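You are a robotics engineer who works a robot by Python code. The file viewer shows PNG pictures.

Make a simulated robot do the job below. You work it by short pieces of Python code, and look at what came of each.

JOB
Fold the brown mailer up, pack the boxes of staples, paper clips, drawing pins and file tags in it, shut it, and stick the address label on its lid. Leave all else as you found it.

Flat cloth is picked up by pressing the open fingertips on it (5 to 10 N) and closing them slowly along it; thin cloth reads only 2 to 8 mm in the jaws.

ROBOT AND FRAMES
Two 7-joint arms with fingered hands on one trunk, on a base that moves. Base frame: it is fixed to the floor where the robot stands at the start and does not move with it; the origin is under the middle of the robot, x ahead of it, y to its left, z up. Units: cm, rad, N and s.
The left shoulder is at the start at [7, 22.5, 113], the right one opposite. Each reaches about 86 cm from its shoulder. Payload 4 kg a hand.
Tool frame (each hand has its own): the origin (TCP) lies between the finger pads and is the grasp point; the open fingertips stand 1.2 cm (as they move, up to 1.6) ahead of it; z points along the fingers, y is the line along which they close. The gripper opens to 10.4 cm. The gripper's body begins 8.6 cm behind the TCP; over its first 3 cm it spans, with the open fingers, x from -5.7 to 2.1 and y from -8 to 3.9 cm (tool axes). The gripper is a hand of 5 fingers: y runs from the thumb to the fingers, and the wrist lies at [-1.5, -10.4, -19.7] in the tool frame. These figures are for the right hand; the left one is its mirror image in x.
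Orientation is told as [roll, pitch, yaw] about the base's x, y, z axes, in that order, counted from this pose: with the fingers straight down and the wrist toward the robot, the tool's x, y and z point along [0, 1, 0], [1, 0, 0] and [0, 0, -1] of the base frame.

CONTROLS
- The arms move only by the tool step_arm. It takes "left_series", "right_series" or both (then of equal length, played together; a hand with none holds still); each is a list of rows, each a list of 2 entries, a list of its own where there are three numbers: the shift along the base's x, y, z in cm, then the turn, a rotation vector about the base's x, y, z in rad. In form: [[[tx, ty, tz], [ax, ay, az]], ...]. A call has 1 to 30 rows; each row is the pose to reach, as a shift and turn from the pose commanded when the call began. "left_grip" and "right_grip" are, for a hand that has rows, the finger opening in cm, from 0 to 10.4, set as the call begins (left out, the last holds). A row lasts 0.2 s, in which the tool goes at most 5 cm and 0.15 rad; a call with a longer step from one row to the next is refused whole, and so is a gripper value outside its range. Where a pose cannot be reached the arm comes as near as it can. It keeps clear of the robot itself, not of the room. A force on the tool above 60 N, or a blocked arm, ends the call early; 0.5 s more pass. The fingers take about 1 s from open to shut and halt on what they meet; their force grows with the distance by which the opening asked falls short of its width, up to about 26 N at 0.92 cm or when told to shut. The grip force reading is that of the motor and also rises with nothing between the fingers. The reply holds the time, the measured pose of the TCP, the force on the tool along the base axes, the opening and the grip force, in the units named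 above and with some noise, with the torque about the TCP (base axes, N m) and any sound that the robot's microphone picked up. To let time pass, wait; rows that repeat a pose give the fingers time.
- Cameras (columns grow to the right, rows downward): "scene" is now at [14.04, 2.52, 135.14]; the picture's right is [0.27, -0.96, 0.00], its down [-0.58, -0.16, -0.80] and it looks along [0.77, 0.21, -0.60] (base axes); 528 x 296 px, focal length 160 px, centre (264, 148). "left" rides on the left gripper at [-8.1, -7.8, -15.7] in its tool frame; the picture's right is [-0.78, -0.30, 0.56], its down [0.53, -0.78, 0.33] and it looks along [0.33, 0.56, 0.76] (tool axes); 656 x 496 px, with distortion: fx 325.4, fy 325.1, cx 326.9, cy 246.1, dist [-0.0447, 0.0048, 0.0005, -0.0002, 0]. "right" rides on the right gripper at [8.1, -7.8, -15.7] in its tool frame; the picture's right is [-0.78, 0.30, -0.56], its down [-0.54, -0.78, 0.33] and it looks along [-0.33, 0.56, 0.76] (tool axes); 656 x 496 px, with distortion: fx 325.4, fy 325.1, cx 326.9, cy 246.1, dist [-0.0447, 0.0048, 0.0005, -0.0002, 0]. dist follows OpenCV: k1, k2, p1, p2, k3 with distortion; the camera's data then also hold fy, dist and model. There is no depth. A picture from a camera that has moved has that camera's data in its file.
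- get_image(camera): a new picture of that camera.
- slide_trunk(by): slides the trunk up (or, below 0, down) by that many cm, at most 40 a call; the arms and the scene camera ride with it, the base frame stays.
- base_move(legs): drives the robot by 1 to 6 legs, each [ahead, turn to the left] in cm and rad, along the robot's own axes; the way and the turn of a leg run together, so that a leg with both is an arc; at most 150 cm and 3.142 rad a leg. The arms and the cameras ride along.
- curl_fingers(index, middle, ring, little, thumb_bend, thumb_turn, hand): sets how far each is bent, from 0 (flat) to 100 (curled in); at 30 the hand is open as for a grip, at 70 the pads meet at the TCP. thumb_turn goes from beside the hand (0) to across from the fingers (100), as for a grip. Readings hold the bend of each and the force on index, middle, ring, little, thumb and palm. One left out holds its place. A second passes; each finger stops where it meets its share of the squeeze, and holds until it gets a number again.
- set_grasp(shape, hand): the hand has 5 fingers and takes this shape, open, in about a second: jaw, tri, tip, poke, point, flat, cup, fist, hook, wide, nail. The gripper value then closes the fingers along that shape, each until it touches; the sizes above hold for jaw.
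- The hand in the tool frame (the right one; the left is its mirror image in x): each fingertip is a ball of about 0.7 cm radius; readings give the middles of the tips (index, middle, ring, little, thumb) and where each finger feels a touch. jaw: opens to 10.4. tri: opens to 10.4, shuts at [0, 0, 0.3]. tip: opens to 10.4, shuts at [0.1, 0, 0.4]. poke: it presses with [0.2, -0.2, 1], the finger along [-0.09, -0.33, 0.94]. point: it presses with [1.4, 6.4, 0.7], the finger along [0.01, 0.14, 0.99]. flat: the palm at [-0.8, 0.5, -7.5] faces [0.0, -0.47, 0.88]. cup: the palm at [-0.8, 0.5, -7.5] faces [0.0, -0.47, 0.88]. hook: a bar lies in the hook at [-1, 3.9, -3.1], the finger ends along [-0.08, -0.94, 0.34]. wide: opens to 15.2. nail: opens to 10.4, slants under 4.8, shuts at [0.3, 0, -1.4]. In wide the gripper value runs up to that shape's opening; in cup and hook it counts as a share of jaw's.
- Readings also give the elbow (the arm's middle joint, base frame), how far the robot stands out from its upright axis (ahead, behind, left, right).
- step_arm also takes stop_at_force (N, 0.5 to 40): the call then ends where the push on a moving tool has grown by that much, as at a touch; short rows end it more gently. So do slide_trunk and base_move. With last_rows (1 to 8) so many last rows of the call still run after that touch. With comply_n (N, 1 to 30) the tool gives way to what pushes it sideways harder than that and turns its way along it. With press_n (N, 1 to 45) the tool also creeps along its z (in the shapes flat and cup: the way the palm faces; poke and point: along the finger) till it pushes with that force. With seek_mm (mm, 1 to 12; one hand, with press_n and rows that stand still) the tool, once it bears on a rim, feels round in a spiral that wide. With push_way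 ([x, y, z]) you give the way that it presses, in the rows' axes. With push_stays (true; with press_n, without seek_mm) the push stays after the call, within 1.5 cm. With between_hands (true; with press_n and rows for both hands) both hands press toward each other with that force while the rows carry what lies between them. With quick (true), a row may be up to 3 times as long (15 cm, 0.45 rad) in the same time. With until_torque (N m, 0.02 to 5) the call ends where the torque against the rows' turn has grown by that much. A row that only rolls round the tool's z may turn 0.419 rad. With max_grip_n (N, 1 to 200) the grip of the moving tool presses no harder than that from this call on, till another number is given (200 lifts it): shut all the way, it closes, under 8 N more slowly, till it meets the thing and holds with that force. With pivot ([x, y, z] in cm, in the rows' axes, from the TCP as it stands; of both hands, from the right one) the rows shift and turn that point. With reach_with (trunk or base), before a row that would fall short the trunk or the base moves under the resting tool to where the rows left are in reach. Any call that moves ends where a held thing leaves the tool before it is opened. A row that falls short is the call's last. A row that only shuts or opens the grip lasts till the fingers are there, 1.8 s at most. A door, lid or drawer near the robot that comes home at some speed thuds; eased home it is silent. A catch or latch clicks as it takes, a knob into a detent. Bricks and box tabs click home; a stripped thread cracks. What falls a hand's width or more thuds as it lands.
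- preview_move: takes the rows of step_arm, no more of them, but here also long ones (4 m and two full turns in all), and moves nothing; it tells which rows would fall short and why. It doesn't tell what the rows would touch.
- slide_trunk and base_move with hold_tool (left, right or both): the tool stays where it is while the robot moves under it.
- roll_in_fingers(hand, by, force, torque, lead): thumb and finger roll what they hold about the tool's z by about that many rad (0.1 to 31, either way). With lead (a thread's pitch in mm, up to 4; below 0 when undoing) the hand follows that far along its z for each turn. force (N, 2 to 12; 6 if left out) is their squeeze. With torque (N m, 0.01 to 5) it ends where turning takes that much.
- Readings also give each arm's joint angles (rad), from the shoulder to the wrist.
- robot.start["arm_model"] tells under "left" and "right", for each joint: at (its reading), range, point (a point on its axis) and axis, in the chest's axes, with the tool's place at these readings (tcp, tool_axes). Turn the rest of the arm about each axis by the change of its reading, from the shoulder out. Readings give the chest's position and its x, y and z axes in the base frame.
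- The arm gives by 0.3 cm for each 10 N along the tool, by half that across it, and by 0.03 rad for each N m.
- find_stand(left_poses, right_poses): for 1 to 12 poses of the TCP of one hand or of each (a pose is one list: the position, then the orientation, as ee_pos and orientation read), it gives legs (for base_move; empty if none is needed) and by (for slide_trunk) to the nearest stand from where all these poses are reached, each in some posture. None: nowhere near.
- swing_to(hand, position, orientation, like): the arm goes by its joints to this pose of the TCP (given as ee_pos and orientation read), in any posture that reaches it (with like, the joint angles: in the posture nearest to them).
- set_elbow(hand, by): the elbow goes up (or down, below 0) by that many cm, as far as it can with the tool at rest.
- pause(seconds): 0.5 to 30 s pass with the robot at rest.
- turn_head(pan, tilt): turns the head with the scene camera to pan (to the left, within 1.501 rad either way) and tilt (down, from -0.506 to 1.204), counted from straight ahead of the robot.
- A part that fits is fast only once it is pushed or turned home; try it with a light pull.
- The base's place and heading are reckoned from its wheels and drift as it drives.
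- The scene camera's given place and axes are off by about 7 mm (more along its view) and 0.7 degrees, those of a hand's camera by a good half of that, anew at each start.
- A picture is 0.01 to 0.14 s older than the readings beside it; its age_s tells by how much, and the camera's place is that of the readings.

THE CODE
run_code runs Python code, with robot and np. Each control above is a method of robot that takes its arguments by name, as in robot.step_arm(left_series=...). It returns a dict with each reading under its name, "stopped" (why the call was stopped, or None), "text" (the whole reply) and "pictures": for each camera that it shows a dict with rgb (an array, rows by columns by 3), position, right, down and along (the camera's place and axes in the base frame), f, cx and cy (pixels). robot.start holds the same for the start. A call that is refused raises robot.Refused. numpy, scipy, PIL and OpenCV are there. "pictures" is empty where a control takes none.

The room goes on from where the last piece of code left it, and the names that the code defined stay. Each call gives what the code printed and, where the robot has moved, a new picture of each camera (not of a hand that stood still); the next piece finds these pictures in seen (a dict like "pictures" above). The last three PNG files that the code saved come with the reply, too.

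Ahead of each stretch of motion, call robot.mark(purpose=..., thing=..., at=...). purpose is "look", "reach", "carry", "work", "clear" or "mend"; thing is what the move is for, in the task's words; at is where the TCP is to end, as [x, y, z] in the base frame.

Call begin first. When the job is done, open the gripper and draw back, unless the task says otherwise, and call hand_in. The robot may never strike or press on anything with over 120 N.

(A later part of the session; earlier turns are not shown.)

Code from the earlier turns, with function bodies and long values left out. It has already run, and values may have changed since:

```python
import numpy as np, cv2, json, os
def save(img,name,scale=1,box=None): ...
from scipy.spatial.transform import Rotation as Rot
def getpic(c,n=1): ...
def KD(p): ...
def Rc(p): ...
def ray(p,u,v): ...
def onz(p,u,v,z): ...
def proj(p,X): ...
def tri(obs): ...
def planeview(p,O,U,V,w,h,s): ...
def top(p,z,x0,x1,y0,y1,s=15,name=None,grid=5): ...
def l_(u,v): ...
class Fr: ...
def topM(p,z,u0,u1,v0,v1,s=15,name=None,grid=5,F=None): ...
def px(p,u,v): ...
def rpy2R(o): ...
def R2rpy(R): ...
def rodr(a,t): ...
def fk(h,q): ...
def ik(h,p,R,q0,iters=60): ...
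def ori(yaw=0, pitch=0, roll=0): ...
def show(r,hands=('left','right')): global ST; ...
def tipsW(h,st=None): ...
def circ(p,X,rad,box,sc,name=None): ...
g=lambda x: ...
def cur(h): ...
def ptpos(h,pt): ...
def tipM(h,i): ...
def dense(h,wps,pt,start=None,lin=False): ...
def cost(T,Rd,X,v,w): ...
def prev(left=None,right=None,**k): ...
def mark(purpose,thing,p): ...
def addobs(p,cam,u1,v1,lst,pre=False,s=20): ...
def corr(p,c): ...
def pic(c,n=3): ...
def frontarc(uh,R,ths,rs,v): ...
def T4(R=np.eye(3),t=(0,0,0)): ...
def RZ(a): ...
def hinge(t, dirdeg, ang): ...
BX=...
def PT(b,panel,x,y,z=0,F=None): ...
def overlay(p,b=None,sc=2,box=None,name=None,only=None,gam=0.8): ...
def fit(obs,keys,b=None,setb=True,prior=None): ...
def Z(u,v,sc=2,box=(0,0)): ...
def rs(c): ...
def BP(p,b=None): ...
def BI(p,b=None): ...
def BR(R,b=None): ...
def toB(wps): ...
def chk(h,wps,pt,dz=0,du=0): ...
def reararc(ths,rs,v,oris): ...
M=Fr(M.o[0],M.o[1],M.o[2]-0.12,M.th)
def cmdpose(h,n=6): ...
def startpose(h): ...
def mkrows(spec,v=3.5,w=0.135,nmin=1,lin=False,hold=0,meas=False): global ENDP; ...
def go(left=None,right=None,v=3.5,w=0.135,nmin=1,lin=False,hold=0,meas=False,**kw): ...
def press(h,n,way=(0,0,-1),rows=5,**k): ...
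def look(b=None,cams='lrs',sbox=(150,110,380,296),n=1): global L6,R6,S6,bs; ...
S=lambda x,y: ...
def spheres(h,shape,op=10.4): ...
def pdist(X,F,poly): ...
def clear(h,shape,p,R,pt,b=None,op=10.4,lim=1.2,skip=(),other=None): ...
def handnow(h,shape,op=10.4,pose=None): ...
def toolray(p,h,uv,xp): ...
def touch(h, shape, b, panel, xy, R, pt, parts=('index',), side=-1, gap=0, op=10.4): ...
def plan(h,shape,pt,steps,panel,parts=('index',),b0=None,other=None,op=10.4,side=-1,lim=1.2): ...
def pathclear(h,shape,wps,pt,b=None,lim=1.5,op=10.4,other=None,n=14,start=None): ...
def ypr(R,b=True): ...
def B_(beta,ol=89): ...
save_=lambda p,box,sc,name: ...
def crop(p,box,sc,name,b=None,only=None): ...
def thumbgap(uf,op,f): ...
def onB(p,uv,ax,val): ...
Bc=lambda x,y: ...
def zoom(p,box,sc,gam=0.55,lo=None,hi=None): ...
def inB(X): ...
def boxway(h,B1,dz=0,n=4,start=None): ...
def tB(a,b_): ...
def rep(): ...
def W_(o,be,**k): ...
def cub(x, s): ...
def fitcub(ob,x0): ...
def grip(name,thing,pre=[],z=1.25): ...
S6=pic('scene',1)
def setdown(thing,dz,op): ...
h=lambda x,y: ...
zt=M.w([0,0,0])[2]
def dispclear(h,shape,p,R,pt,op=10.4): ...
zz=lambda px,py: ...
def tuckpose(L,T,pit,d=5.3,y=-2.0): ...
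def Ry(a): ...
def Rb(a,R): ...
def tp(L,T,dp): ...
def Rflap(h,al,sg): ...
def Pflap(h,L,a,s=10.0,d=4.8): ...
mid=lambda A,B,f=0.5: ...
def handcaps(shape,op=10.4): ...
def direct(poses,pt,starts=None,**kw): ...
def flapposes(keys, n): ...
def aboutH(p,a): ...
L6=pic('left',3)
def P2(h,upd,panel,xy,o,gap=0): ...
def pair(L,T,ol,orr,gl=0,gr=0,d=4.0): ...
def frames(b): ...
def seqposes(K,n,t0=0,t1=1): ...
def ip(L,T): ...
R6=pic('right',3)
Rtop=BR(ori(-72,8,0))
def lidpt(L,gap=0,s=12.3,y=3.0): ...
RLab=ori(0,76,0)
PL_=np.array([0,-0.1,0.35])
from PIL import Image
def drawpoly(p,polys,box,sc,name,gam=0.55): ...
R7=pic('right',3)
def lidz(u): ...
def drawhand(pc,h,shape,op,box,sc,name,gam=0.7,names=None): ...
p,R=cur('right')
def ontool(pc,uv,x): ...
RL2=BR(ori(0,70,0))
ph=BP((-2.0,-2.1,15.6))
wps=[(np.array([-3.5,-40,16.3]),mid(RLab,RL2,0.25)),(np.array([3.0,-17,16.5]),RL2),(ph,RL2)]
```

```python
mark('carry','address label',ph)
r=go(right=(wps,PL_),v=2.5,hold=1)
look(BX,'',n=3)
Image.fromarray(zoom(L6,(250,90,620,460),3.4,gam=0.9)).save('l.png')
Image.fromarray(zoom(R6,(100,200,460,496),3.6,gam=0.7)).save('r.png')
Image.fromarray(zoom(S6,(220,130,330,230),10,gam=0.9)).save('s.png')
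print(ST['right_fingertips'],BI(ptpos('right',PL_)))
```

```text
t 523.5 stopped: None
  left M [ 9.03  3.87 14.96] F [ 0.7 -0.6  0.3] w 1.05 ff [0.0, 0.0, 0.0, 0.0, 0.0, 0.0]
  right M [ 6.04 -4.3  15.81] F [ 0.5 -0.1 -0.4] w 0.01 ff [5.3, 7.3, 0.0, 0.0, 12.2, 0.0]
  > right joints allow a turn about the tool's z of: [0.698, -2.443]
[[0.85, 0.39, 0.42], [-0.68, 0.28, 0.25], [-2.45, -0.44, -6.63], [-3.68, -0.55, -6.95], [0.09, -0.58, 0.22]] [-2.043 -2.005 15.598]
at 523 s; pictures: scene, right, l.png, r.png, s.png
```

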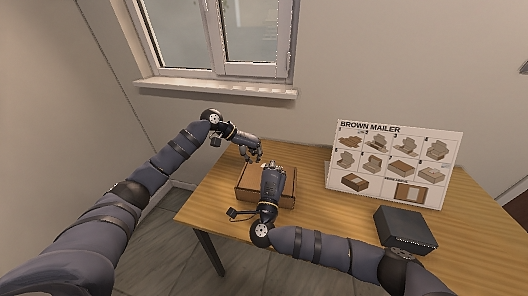

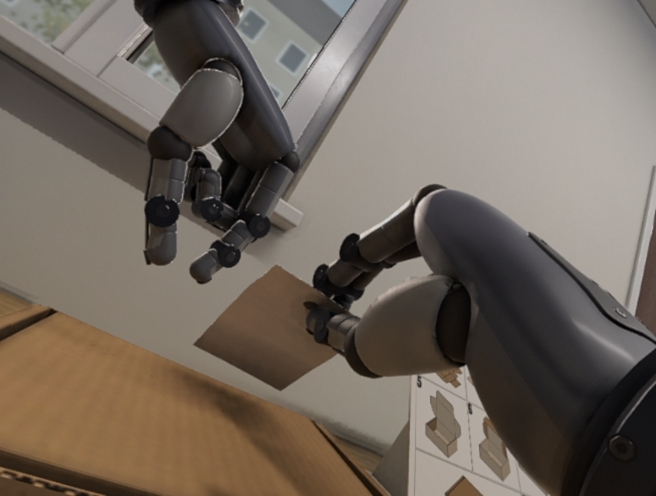

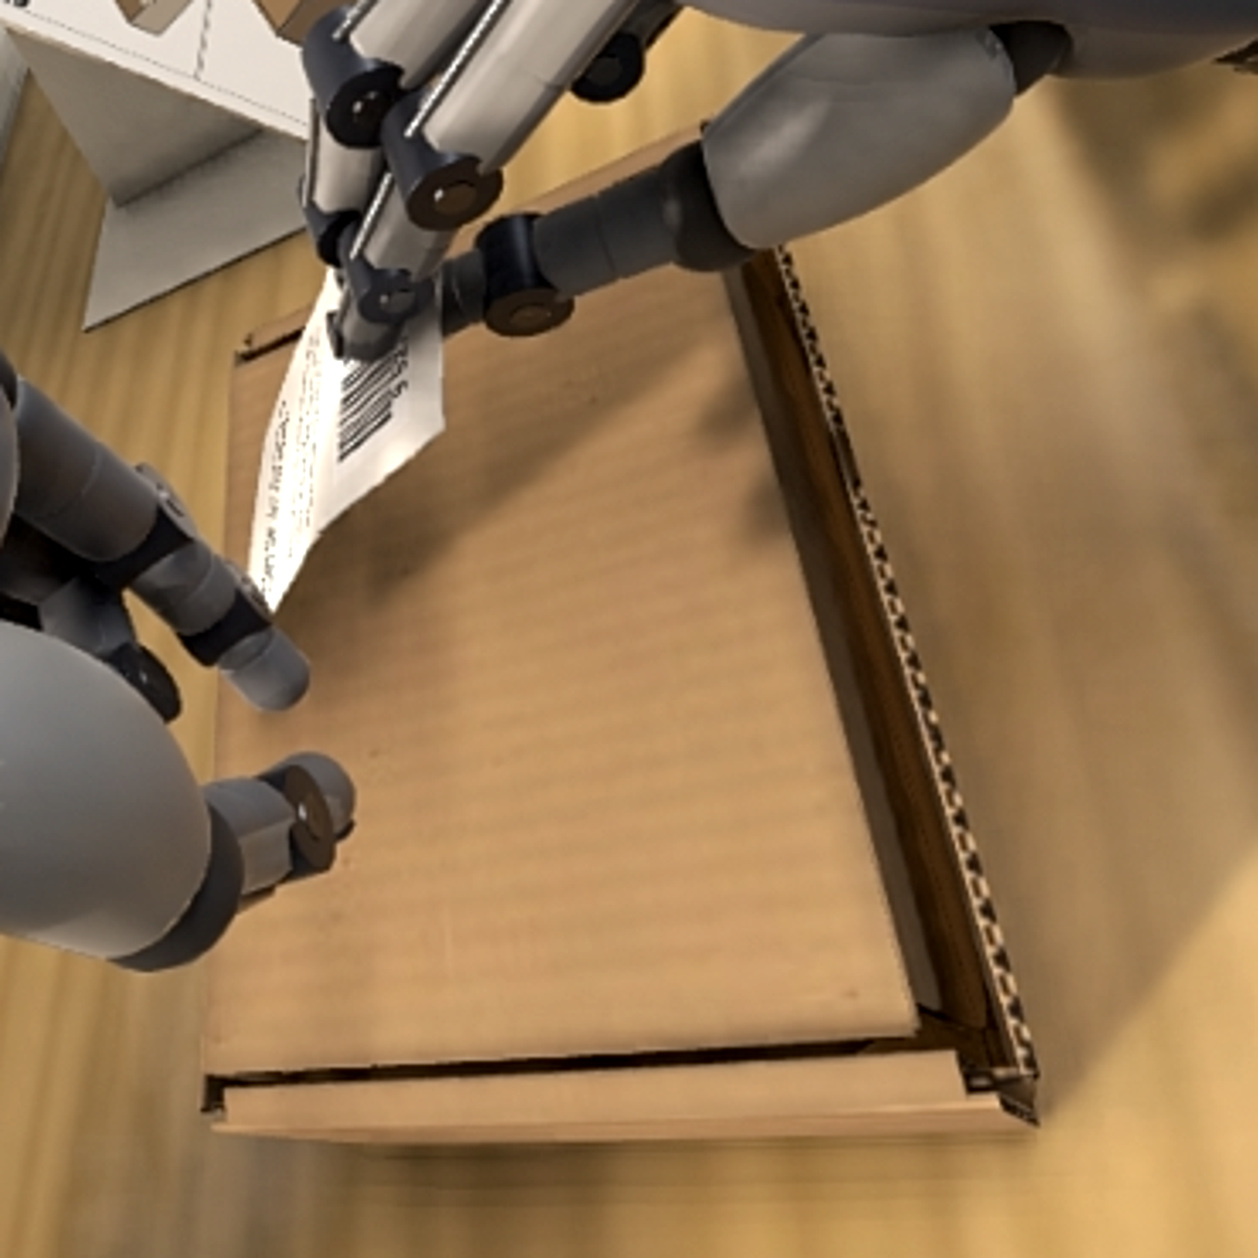

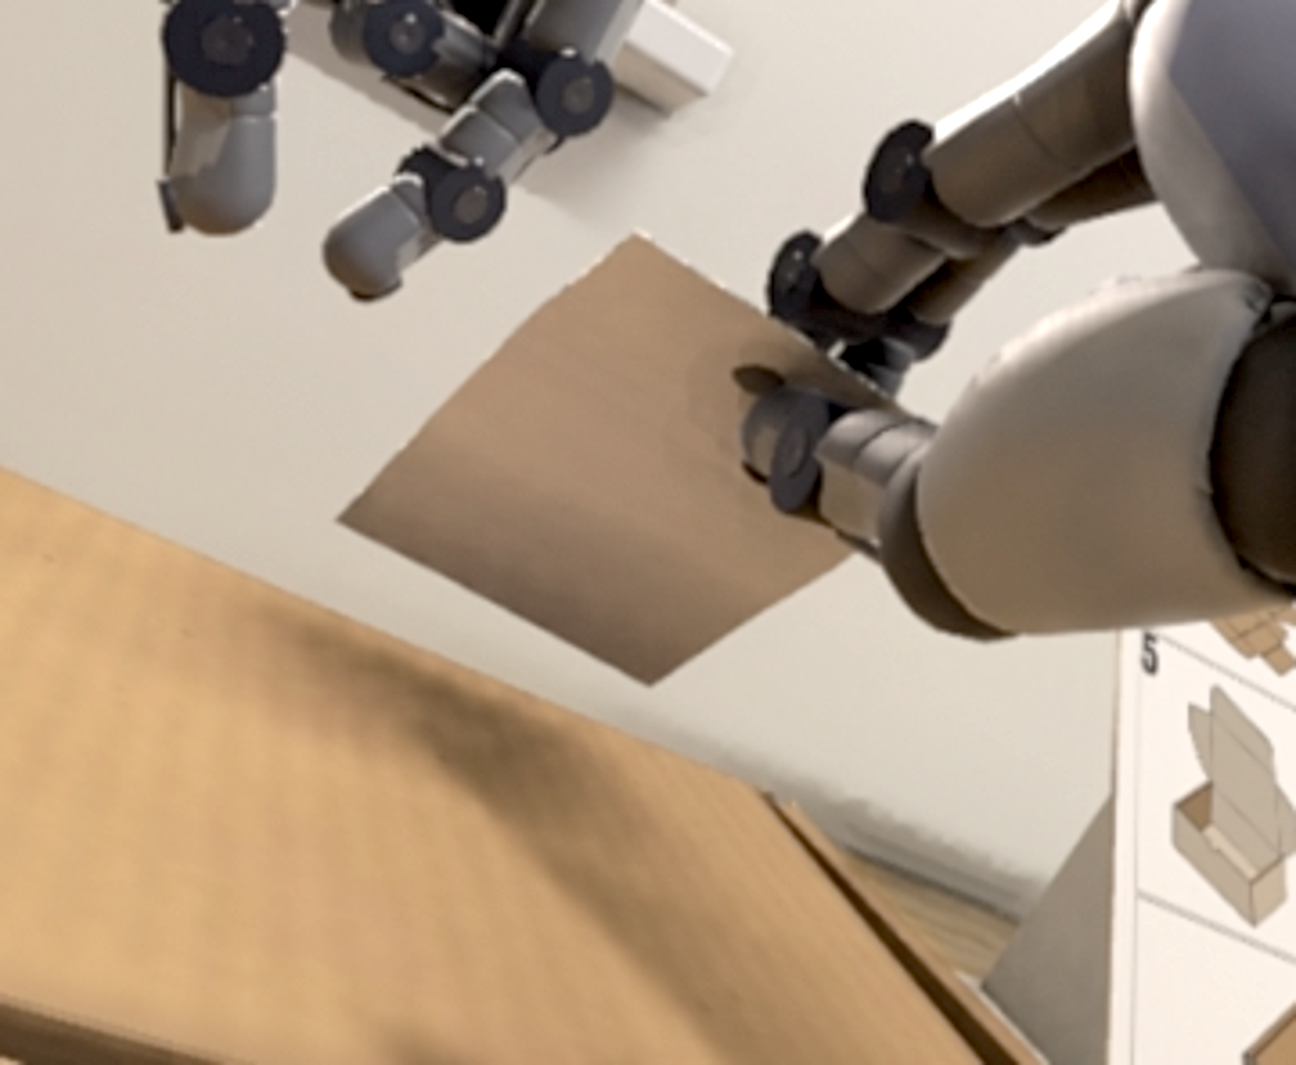

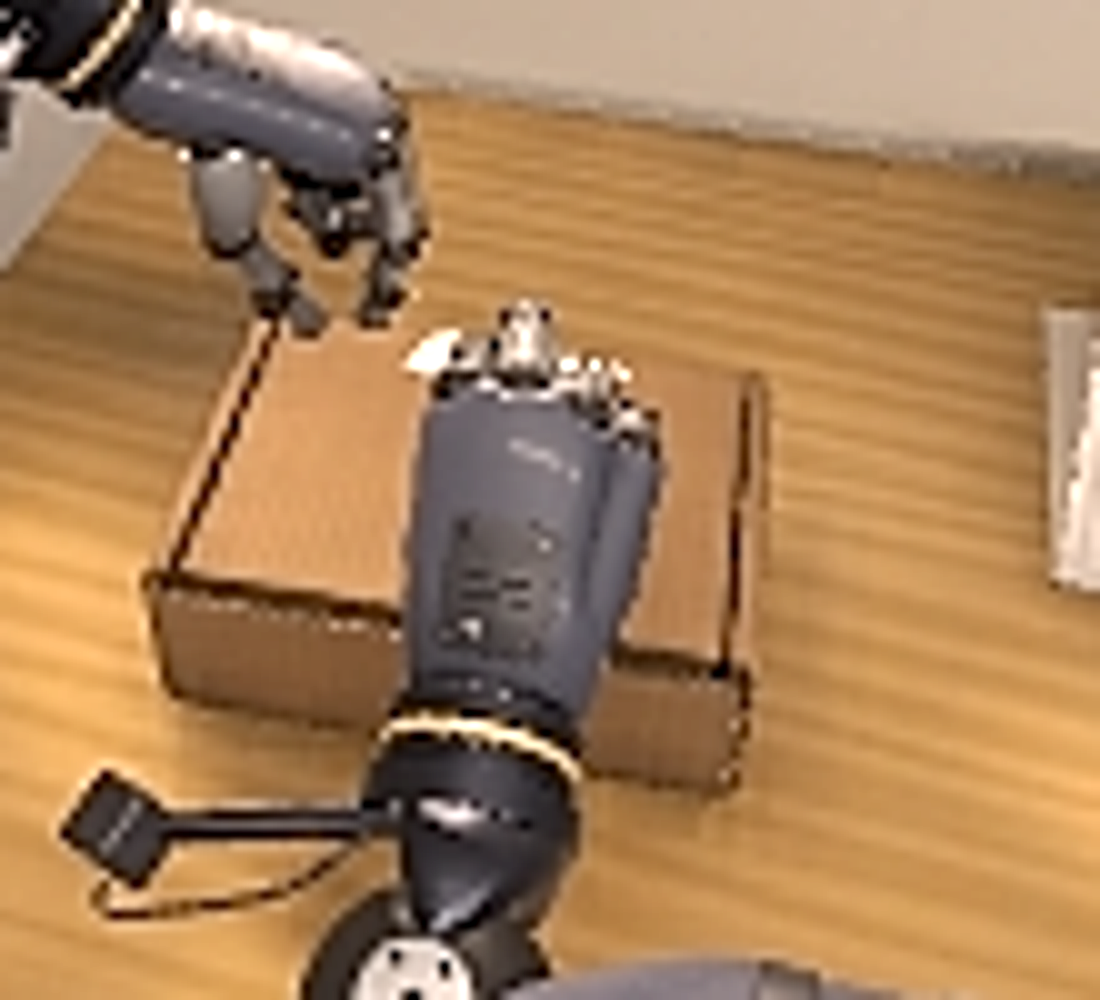

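```python
bL=(250,90);bR=(100,200)
for k,(a,b) in {'NL':((443,428),(638,233)),'B':((322,533),(515,330)),'lidRR':((240,363),(765,793))}.items():
    X,e=tri([(L6,*Z(*a,3.4,bL)),(R6,*Z(*b,3.6,bR))]);print(k,BI(M.m(X)).round(2),e)
def onzb(pc,uv,z): return BI(M.m(onz(pc,*uv,zt+z)))
for k,uv,z in [('lidFL',(917,1030),7.5),('lidRL',(205,1075),7.9),('lidRR',(237,365),7.9),('lidF',(722,275),7.5),('fwL',(1035,1075),7.8)]:
    print(k,onzb(L6,Z(*uv,3.4,bL),z).round(2))
for z in (9.4,9.6,9.8,10,10.2):
    a=onzb(R6,Z(336,520,3.6,bR),z);b=onzb(R6,Z(650,687,3.6,bR),z);print(z,a.round(2),b.round(2),np.linalg.norm(a-b).round(2))
def onyb(pc,uv,y):
    o=BI(M.m(pc['position']));d=BI(M.m(np.array(pc['position'])+ray(pc,*uv)))-o;return o+d*(y-o[1])/d[1]
print('FL',onyb(R6,Z(336,520,3.6,bR),2.0).round(2),'FR',onyb(R6,Z(650,687,3.6,bR),-5.65).round(2))
print('left edge',[onyb(L6,Z(*uv,3.4,bL),2.0).round(2) for uv in[(443,428),(322,533),(275,610)]])
```

```text
NL [-3.31  2.06 16.53] [array([-0.1, -2.2]), array([-2.4,  0.1])]
B [ 0.25  2.01 14.73] [array([-0.1, -0.6]), array([-0.6,  0. ])]
lidRR [  7.81 -10.67   7.94] [array([-0. , -1.2]), array([-1.4,  0.1])]
lidFL [-6.73 10.5   7.5 ]
lidRL [ 8.07 10.53  7.9 ]
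lidRR [  7.95 -10.51   7.9 ]
lidF [-6.82 -6.56  7.5 ]
fwL [-8.26 11.31  7.8 ]
9.4 [9.6  1.31 9.4 ] [ 6.71 -6.17  9.4 ] 8.02
9.6 [8.43 1.51 9.6 ] [ 5.65 -5.66  9.6 ] 7.69
9.8 [7.26 1.71 9.8 ] [ 4.6  -5.16  9.8 ] 7.36
10 [ 6.08  1.91 10.  ] [ 3.54 -4.65 10.  ] 7.03
10.2 [ 4.91  2.11 10.2 ] [ 2.49 -4.14 10.2 ] 6.7
FL [ 5.54  2.   10.09] FR [ 5.62 -5.65  9.61]
left edge [array([-3.18,  2.  , 16.28]), array([ 0.29,  2.  , 14.64]), array([ 2.88,  2.  , 12.57])]
at 523 s; pictures: none, as the robot has not moved
```

```python
RL3=RL2@Rot.from_euler('z',-2.5,degrees=True).as_matrix()
wr=[(BP((-1.65,-2.05,13.65)),RL3),(BP((-2.45,-2.05,12.35)),RL3),(BP((-2.95,-2.05,11.2)),RL3),(BP((-3.2,-2.05,10.15)),RL3)]
Rdab=BR(ori(-82,3,0));TD=(0,0,0.38)
wl=[(BP((3.2,4.0,14.6)),mid(Rtop,Rdab,0.3)),(BP((4.3,-0.5,13.0)),Rdab),(BP((4.3,-1.8,11.0)),Rdab)]
prev(left=(wl,TD),right=(wr,PL_),v=1.2,nmin=12)
chk('left',wl+[(BP((4.3,-1.8,8.5)),Rdab),(BP((-3.3,-1.8,8.3)),Rdab)],TD)
oth=handnow('right','tip',0,pose=(wr[-1][0]-RL3@np.array(PL_),RL3))
print(clear('left','tip',BP((4.3,-1.8,8.6)),Rdab,TD,op=2.5,lim=3,other=oth))
print(clear('left','tip',BP((0.6,-1.8,8.5)),Rdab,TD,op=2.5,lim=3,other=oth))
```

```text
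12 rows: every row is in reach
left fingertips at the last pose, as now bent (base frame): [[67.1, 34.6, 87.1], [66.9, 36.7, 92.1], [68.1, 37.9, 93.0], [69.1, 38.6, 93.6], [65.8, 36.8, 87.0]]
right fingertips at the last pose, as now bent (base frame): [[59.7, 33.5, 86.6], [60.2, 31.9, 86.6], [54.8, 27.5, 88.4], [55.0, 26.3, 88.5], [59.5, 32.5, 85.8]]
['d53 m0.66', 'd55 m0.66', 'd55 m0.72', 'd56 m0.75', 'd48 m0.83']
{'ttip/lid': 0.1, 'index/lid': 0.2, 'index/r': 2.6, 'ttip/r': 3.0}
{'ttip/lid': 0.0, 'index/lid': 0.2, 'fist/hand': 2.7, 'ttip/hand': 2.7, 'index/hand': 2.9}
at 523 s; pictures: scene
```

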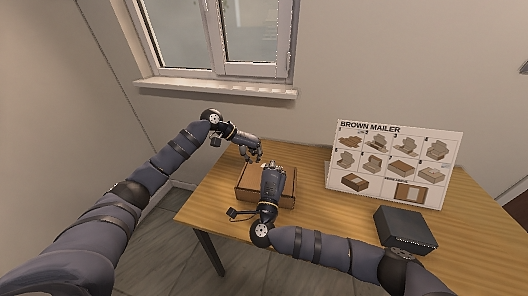

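```python
mark('carry','address label',wr[-1][0])
r=go(left=(wl,TD),right=(wr,PL_),v=1.2,nmin=14,left_grip=2.5,stop_at_force=4)
look(BX,'',n=3)
Image.fromarray(zoom(L6,(200,90,620,490),3,gam=0.9)).save('l.png')
Image.fromarray(zoom(R6,(60,160,460,496),3.2,gam=0.7)).save('r.png')
Image.fromarray(zoom(S6,(220,130,330,230),10,gam=0.9)).save('s.png')
print(ST['left_fingertips'],BI(ptpos('right',PL_)),BI(ptpos('left',TD)))
```

```text
t 528.1 stopped: None
  left M [12.58 -3.82 11.24] F [-0.7 -0.6 -0.3] w 2.57 ff [0.1, 0.0, 0.0, 0.1, 0.0, 0.0]
  right M [ 5.05 -4.44 10.36] F [ 0.4 -0.4 -0.3] w 0.01 ff [6.2, 5.5, 0.1, 0.0, 11.8, 0.1]
  > left joints allow a turn about the tool's z of: [0.873, -3.665]
  > right joints allow a turn about the tool's z of: [0.698, -2.443]
[[-0.03, 1.94, 0.32], [0.92, -0.4, -4.71], [2.51, -0.68, -5.68], [3.72, -0.87, -6.21], [0.07, -2.1, 0.32]] [-3.043 -2.083 10.147] [ 4.218 -1.961 10.861]
at 528 s; pictures: scene, right, left, l.png, r.png, s.png
```

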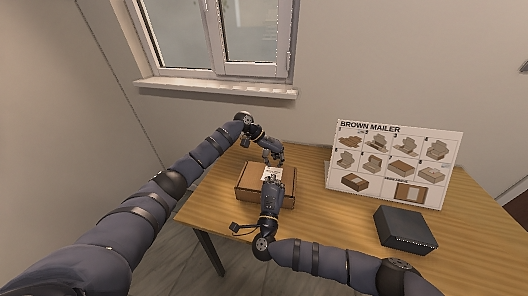

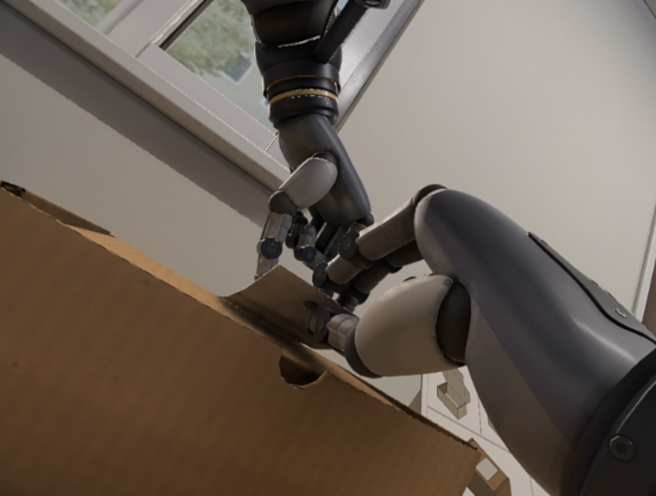

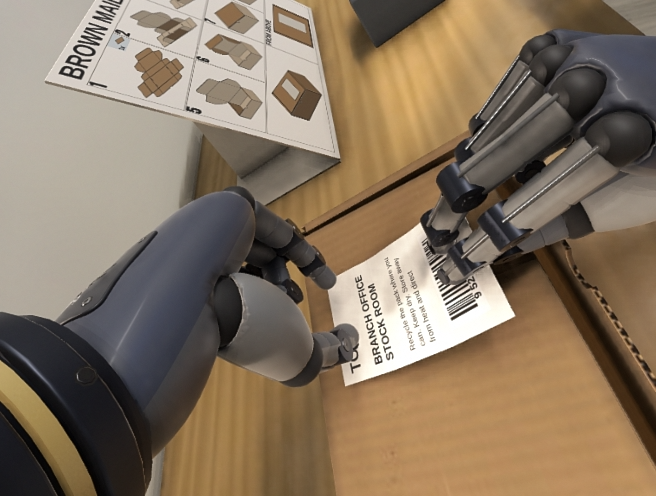

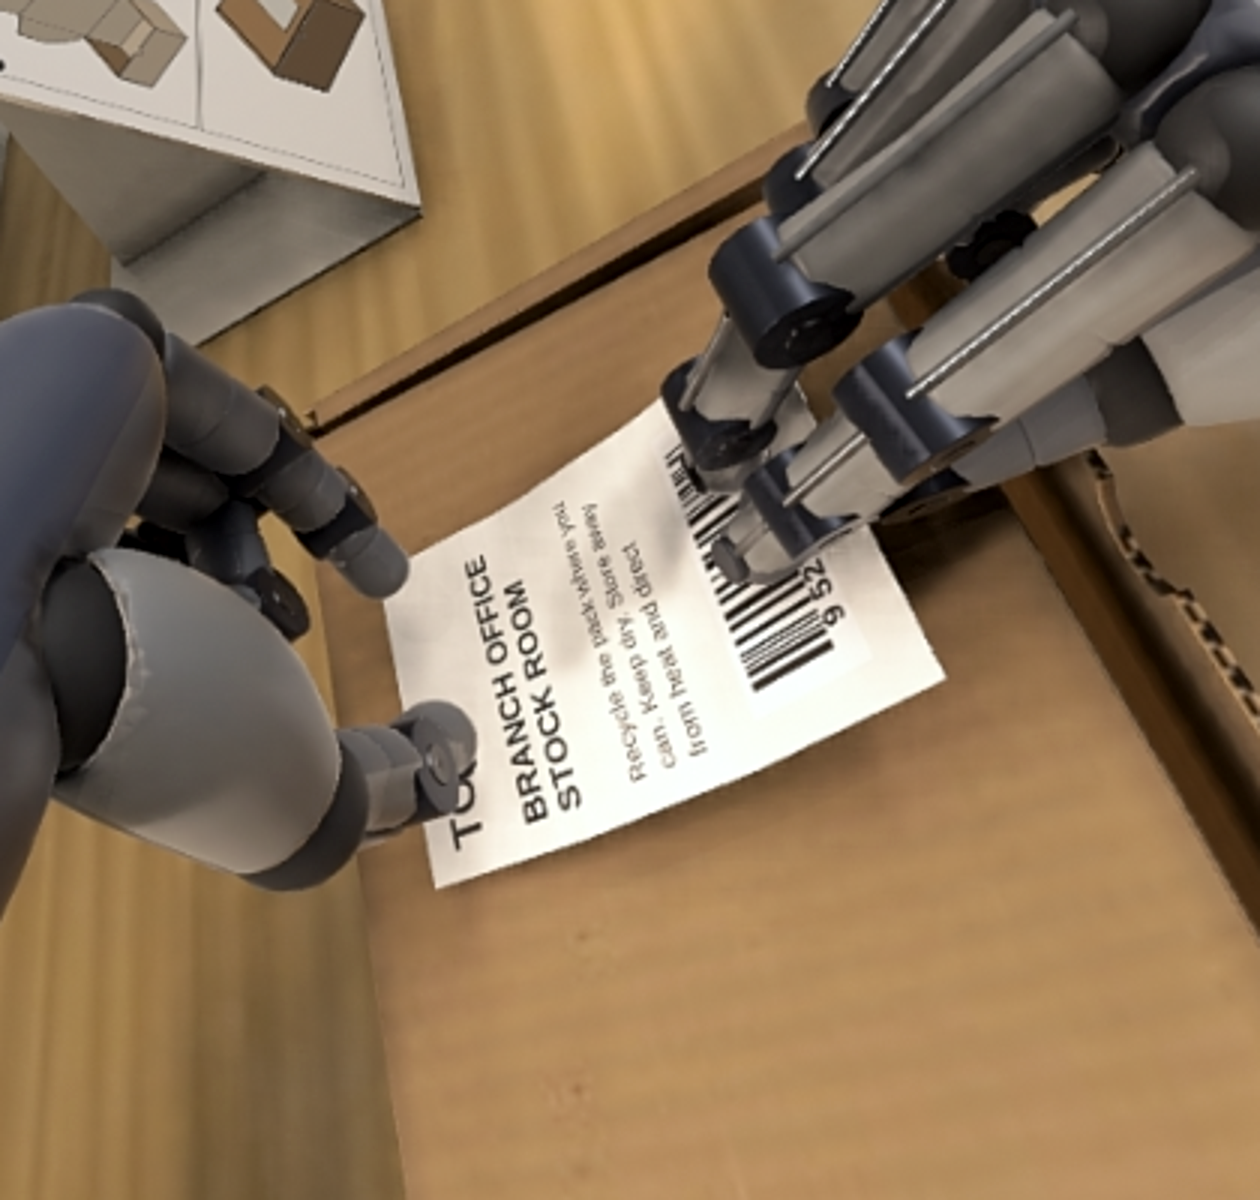

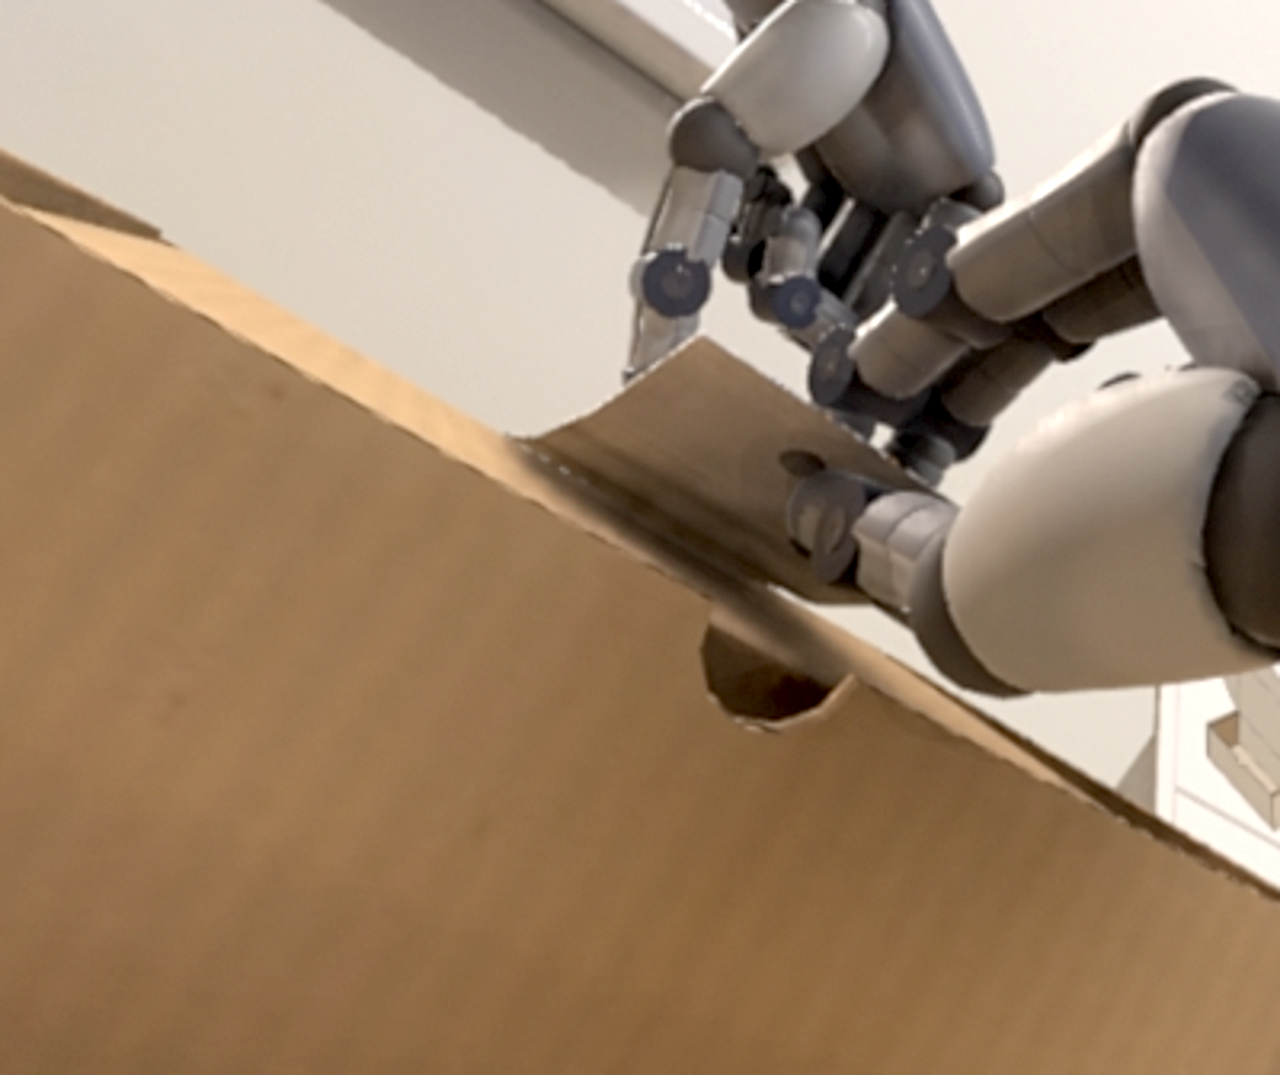

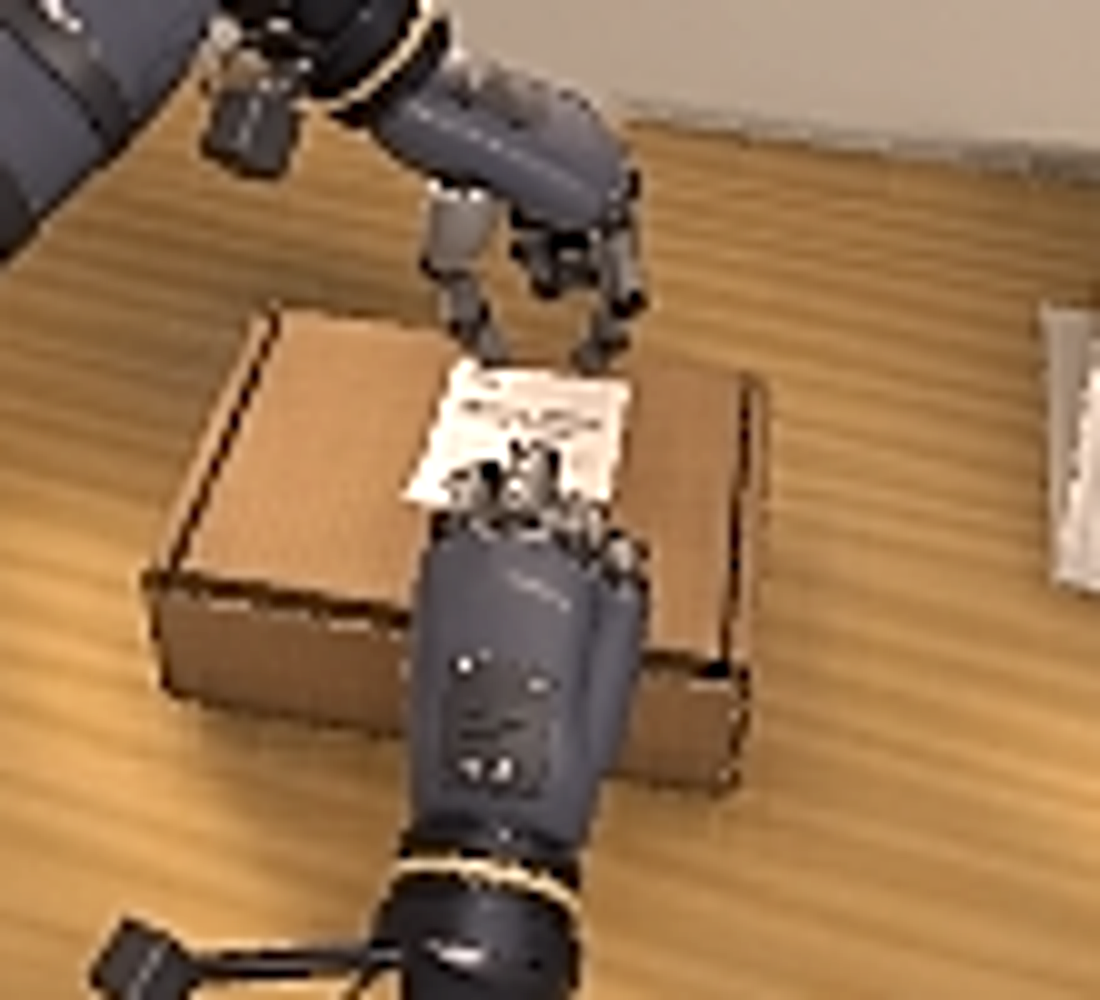

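```python
bL=(200,90)
for k,uv,z in [('FL',(436,888),7.86),('far edge',(386,600),7.86),('right edge',(412,555),7.86),('right edge',(500,510),7.9),('left edge',(575,843),7.9),('lid rear',(405,1190),7.9),('lid rear',(322,590),7.9),('lid front',(1250,925),7.5),('lid right',(600,285),7.75)]:
    print(k,onzb(L6,Z(*uv,3,bL),z).round(2))
X,e=tri([(L6,*Z(945,678,3,bL)),(R6,*Z(702,336,3.2,(60,160)))]);print('NL',BI(M.m(X)).round(2),e)
```

```text
FL [6.24 2.09 7.86]
far edge [ 6.13 -4.7   7.86]
right edge [ 5.16 -5.53  7.86]
right edge [ 2.58 -5.57  7.9 ]
left edge [2.9  2.06 7.9 ]
lid rear [8.13 7.25 7.9 ]
lid rear [ 7.95 -5.74  7.9 ]
lid front [-6.74  5.91  7.5 ]
lid right [ -1.51 -10.24   7.75]
NL [-4.63  1.92 11.01] [array([-0.7, -3.7]), array([-3., -1.])]
at 528 s; pictures: none, as the robot has not moved
```

```python
pf=BP((4.5,-1.75,8.75))
mark('work','address label',pf)
r=go(left=([(pf,Rdab)],TD),v=1.0,meas=True,stop_at_force=3)
r=press('left',8,rows=6)
print(BI(ptpos('left',TD)),r.get('left_touch'),r.get('left_mean force'))
look(BX,'',n=2)
Image.fromarray(zoom(L6,(200,90,620,490),3,gam=0.9)).save('l.png')
Image.fromarray(zoom(R6,(160,220,400,400),5,gam=0.7)).save('r.png')
```

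```text
t 529.6 stopped: None
  left M [12.8  -3.44  9.29] F [-0.2  0.7  1.3] w 2.58 ff [0.1, 0.1, 0.1, 0.0, 0.5, 0.0]
  right M [ 5.04 -4.44 10.37] F [-0.8 -0.4  0.4] w 0.01 ff [5.8, 5.5, 0.1, 0.1, 11.5, 0.0]
  > left joints allow a turn about the tool's z of: [0.873, -3.491]
t 531.3 stopped: None
  left M [12.82 -3.44  9.28] F [-0.4  0.8  6.7] w 2.46 ff [0.0, 0.1, 0.0, 0.1, 6.6, 0.0]
  right M [ 5.02 -4.41 10.38] F [ 1.7  1.  -0.2] w 0.01 ff [5.7, 5.8, 0.1, 0.0, 11.1, 0.0]
  > left joints allow a turn about the tool's z of: [0.873, -3.491]
[ 4.493 -1.599  8.901] [None, None, None, None, [-0.41, -2.38, 1.26]] [-0.82, 0.56, 7.12]
at 531 s; pictures: scene, left, l.png, r.png
```

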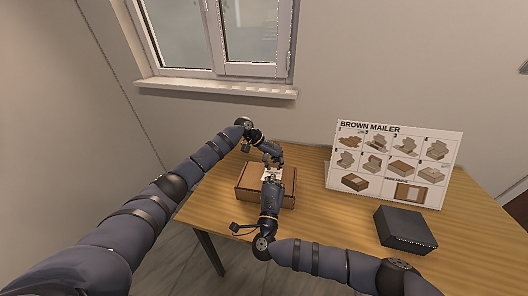

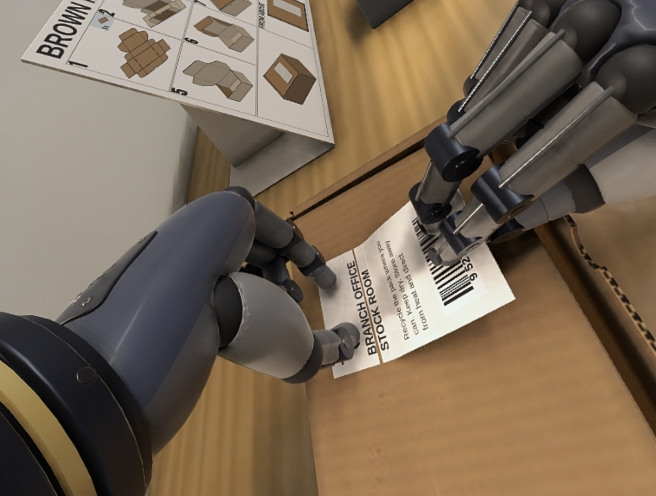

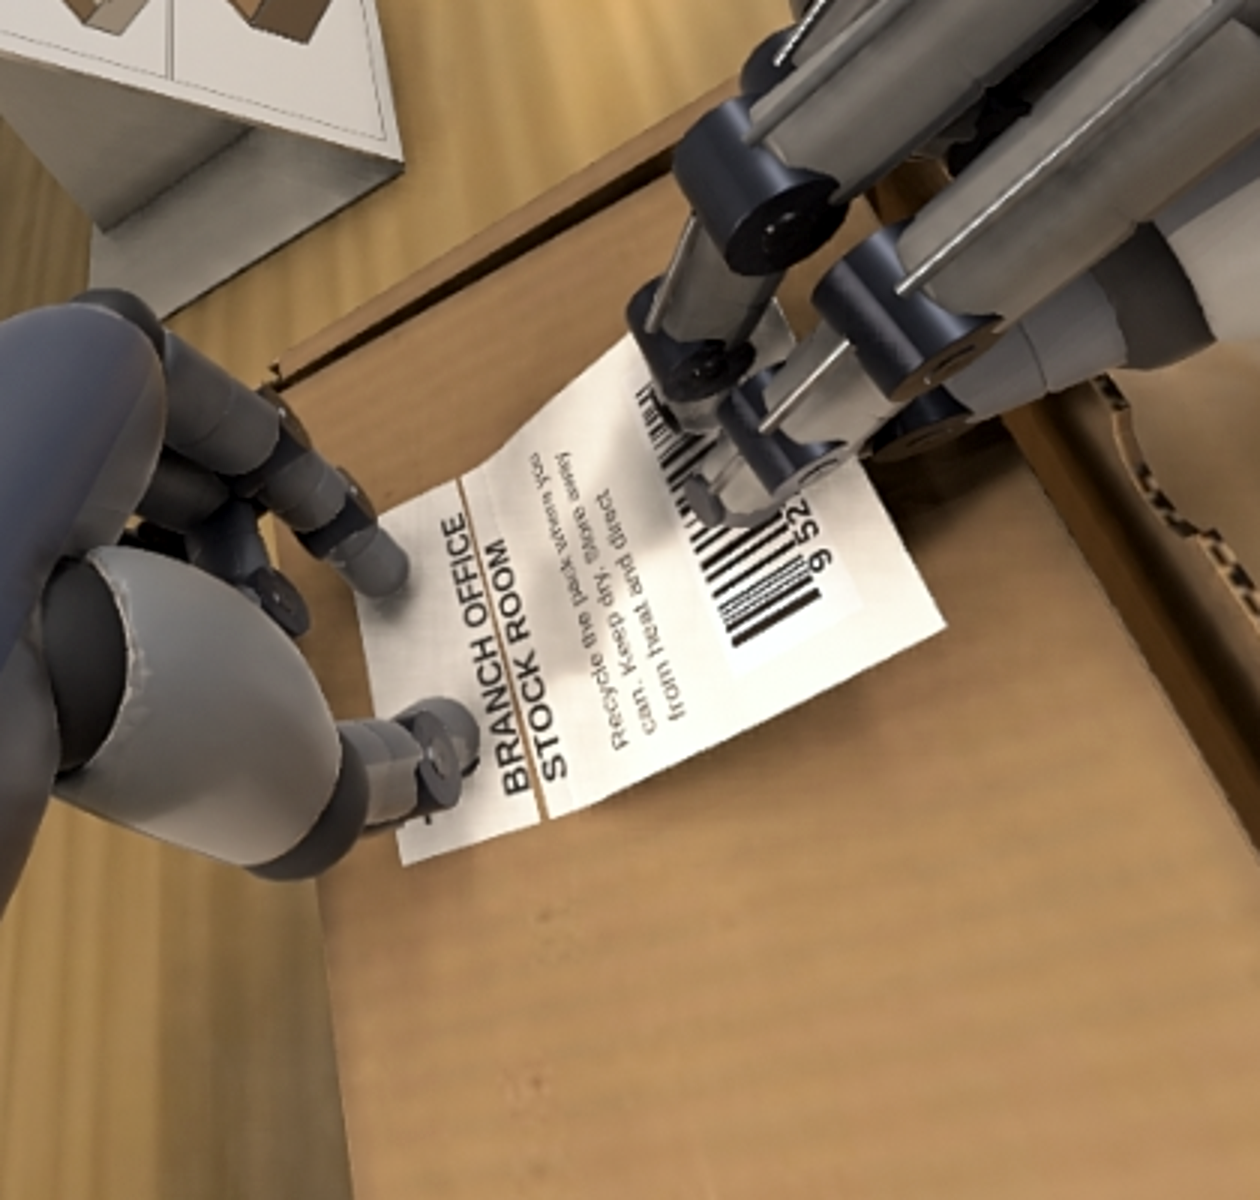

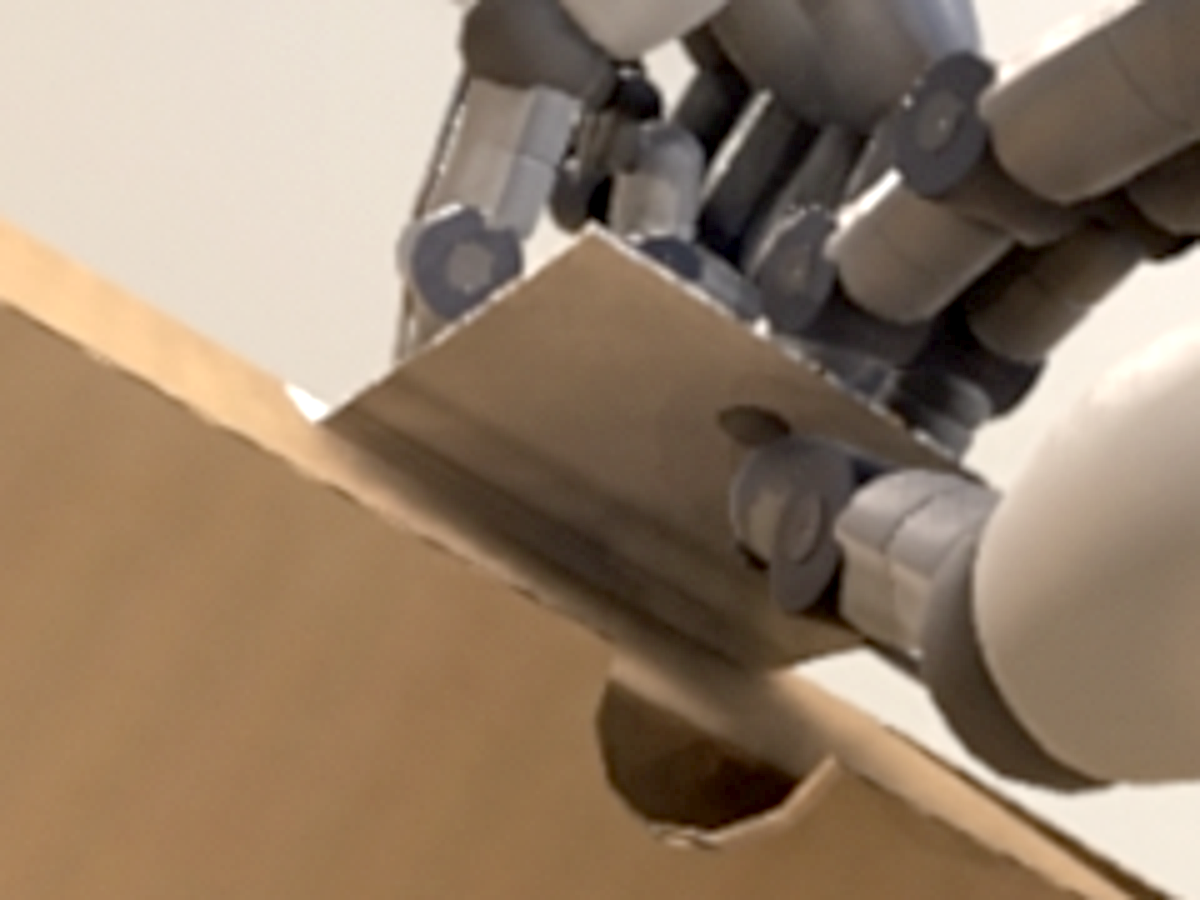

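```python
wr2=[(BP((-2.95,-2.08,10.55)),RL3),(BP((-4.0,-2.08,11.0)),RL3),(BP((-8.5,-2.1,11.8)),RL3)]
mark('clear','address label',wr2[-1][0])
poses=[(BP((-2.95,-2.08,10.35)),RL3),(BP((-2.95,-2.08,10.6)),RL3),(BP((-3.2,-2.08,10.8)),RL3)]+[(BP((-3.2-0.5*i,-2.08,10.8+0.09*i)),RL3) for i in range(1,11)]
r=direct({'right':poses},PL_,starts={'right':cur('right')},right_grip=1.8,stop_at_force=5)
look(BX,'',n=2)
Image.fromarray(zoom(L6,(200,90,620,490),3,gam=0.9)).save('l.png')
Image.fromarray(zoom(R6,(160,220,400,420),5,gam=0.7)).save('r.png')
```

```text
t 533.5 stopped: stopped in row 8 (right hand): the force on the tool changed by as much as was asked; the commanded pose now lies on the row's line, as far along as the tool got
  left M [12.7  -3.68  9.17] F [-1.5 -0.7  7.5] w 2.53 ff [0.1, 0.1, 0.1, 0.1, 8.2, 0.0]
  right M [ 3.16 -4.37 11.33] F [-0.4 -0.1 -0.5] w 1.95 ff [0.0, 0.0, 0.0, 0.0, 1.0, 0.0]
  > right joints allow a turn about the tool's z of: [0.698, -2.443]
  > stopped in row 8 (right hand): the force on the tool changed by as much as was asked; the commanded pose now lies on the row's line, as far along as the tool got
at 534 s; pictures: scene, right, l.png, r.png
```

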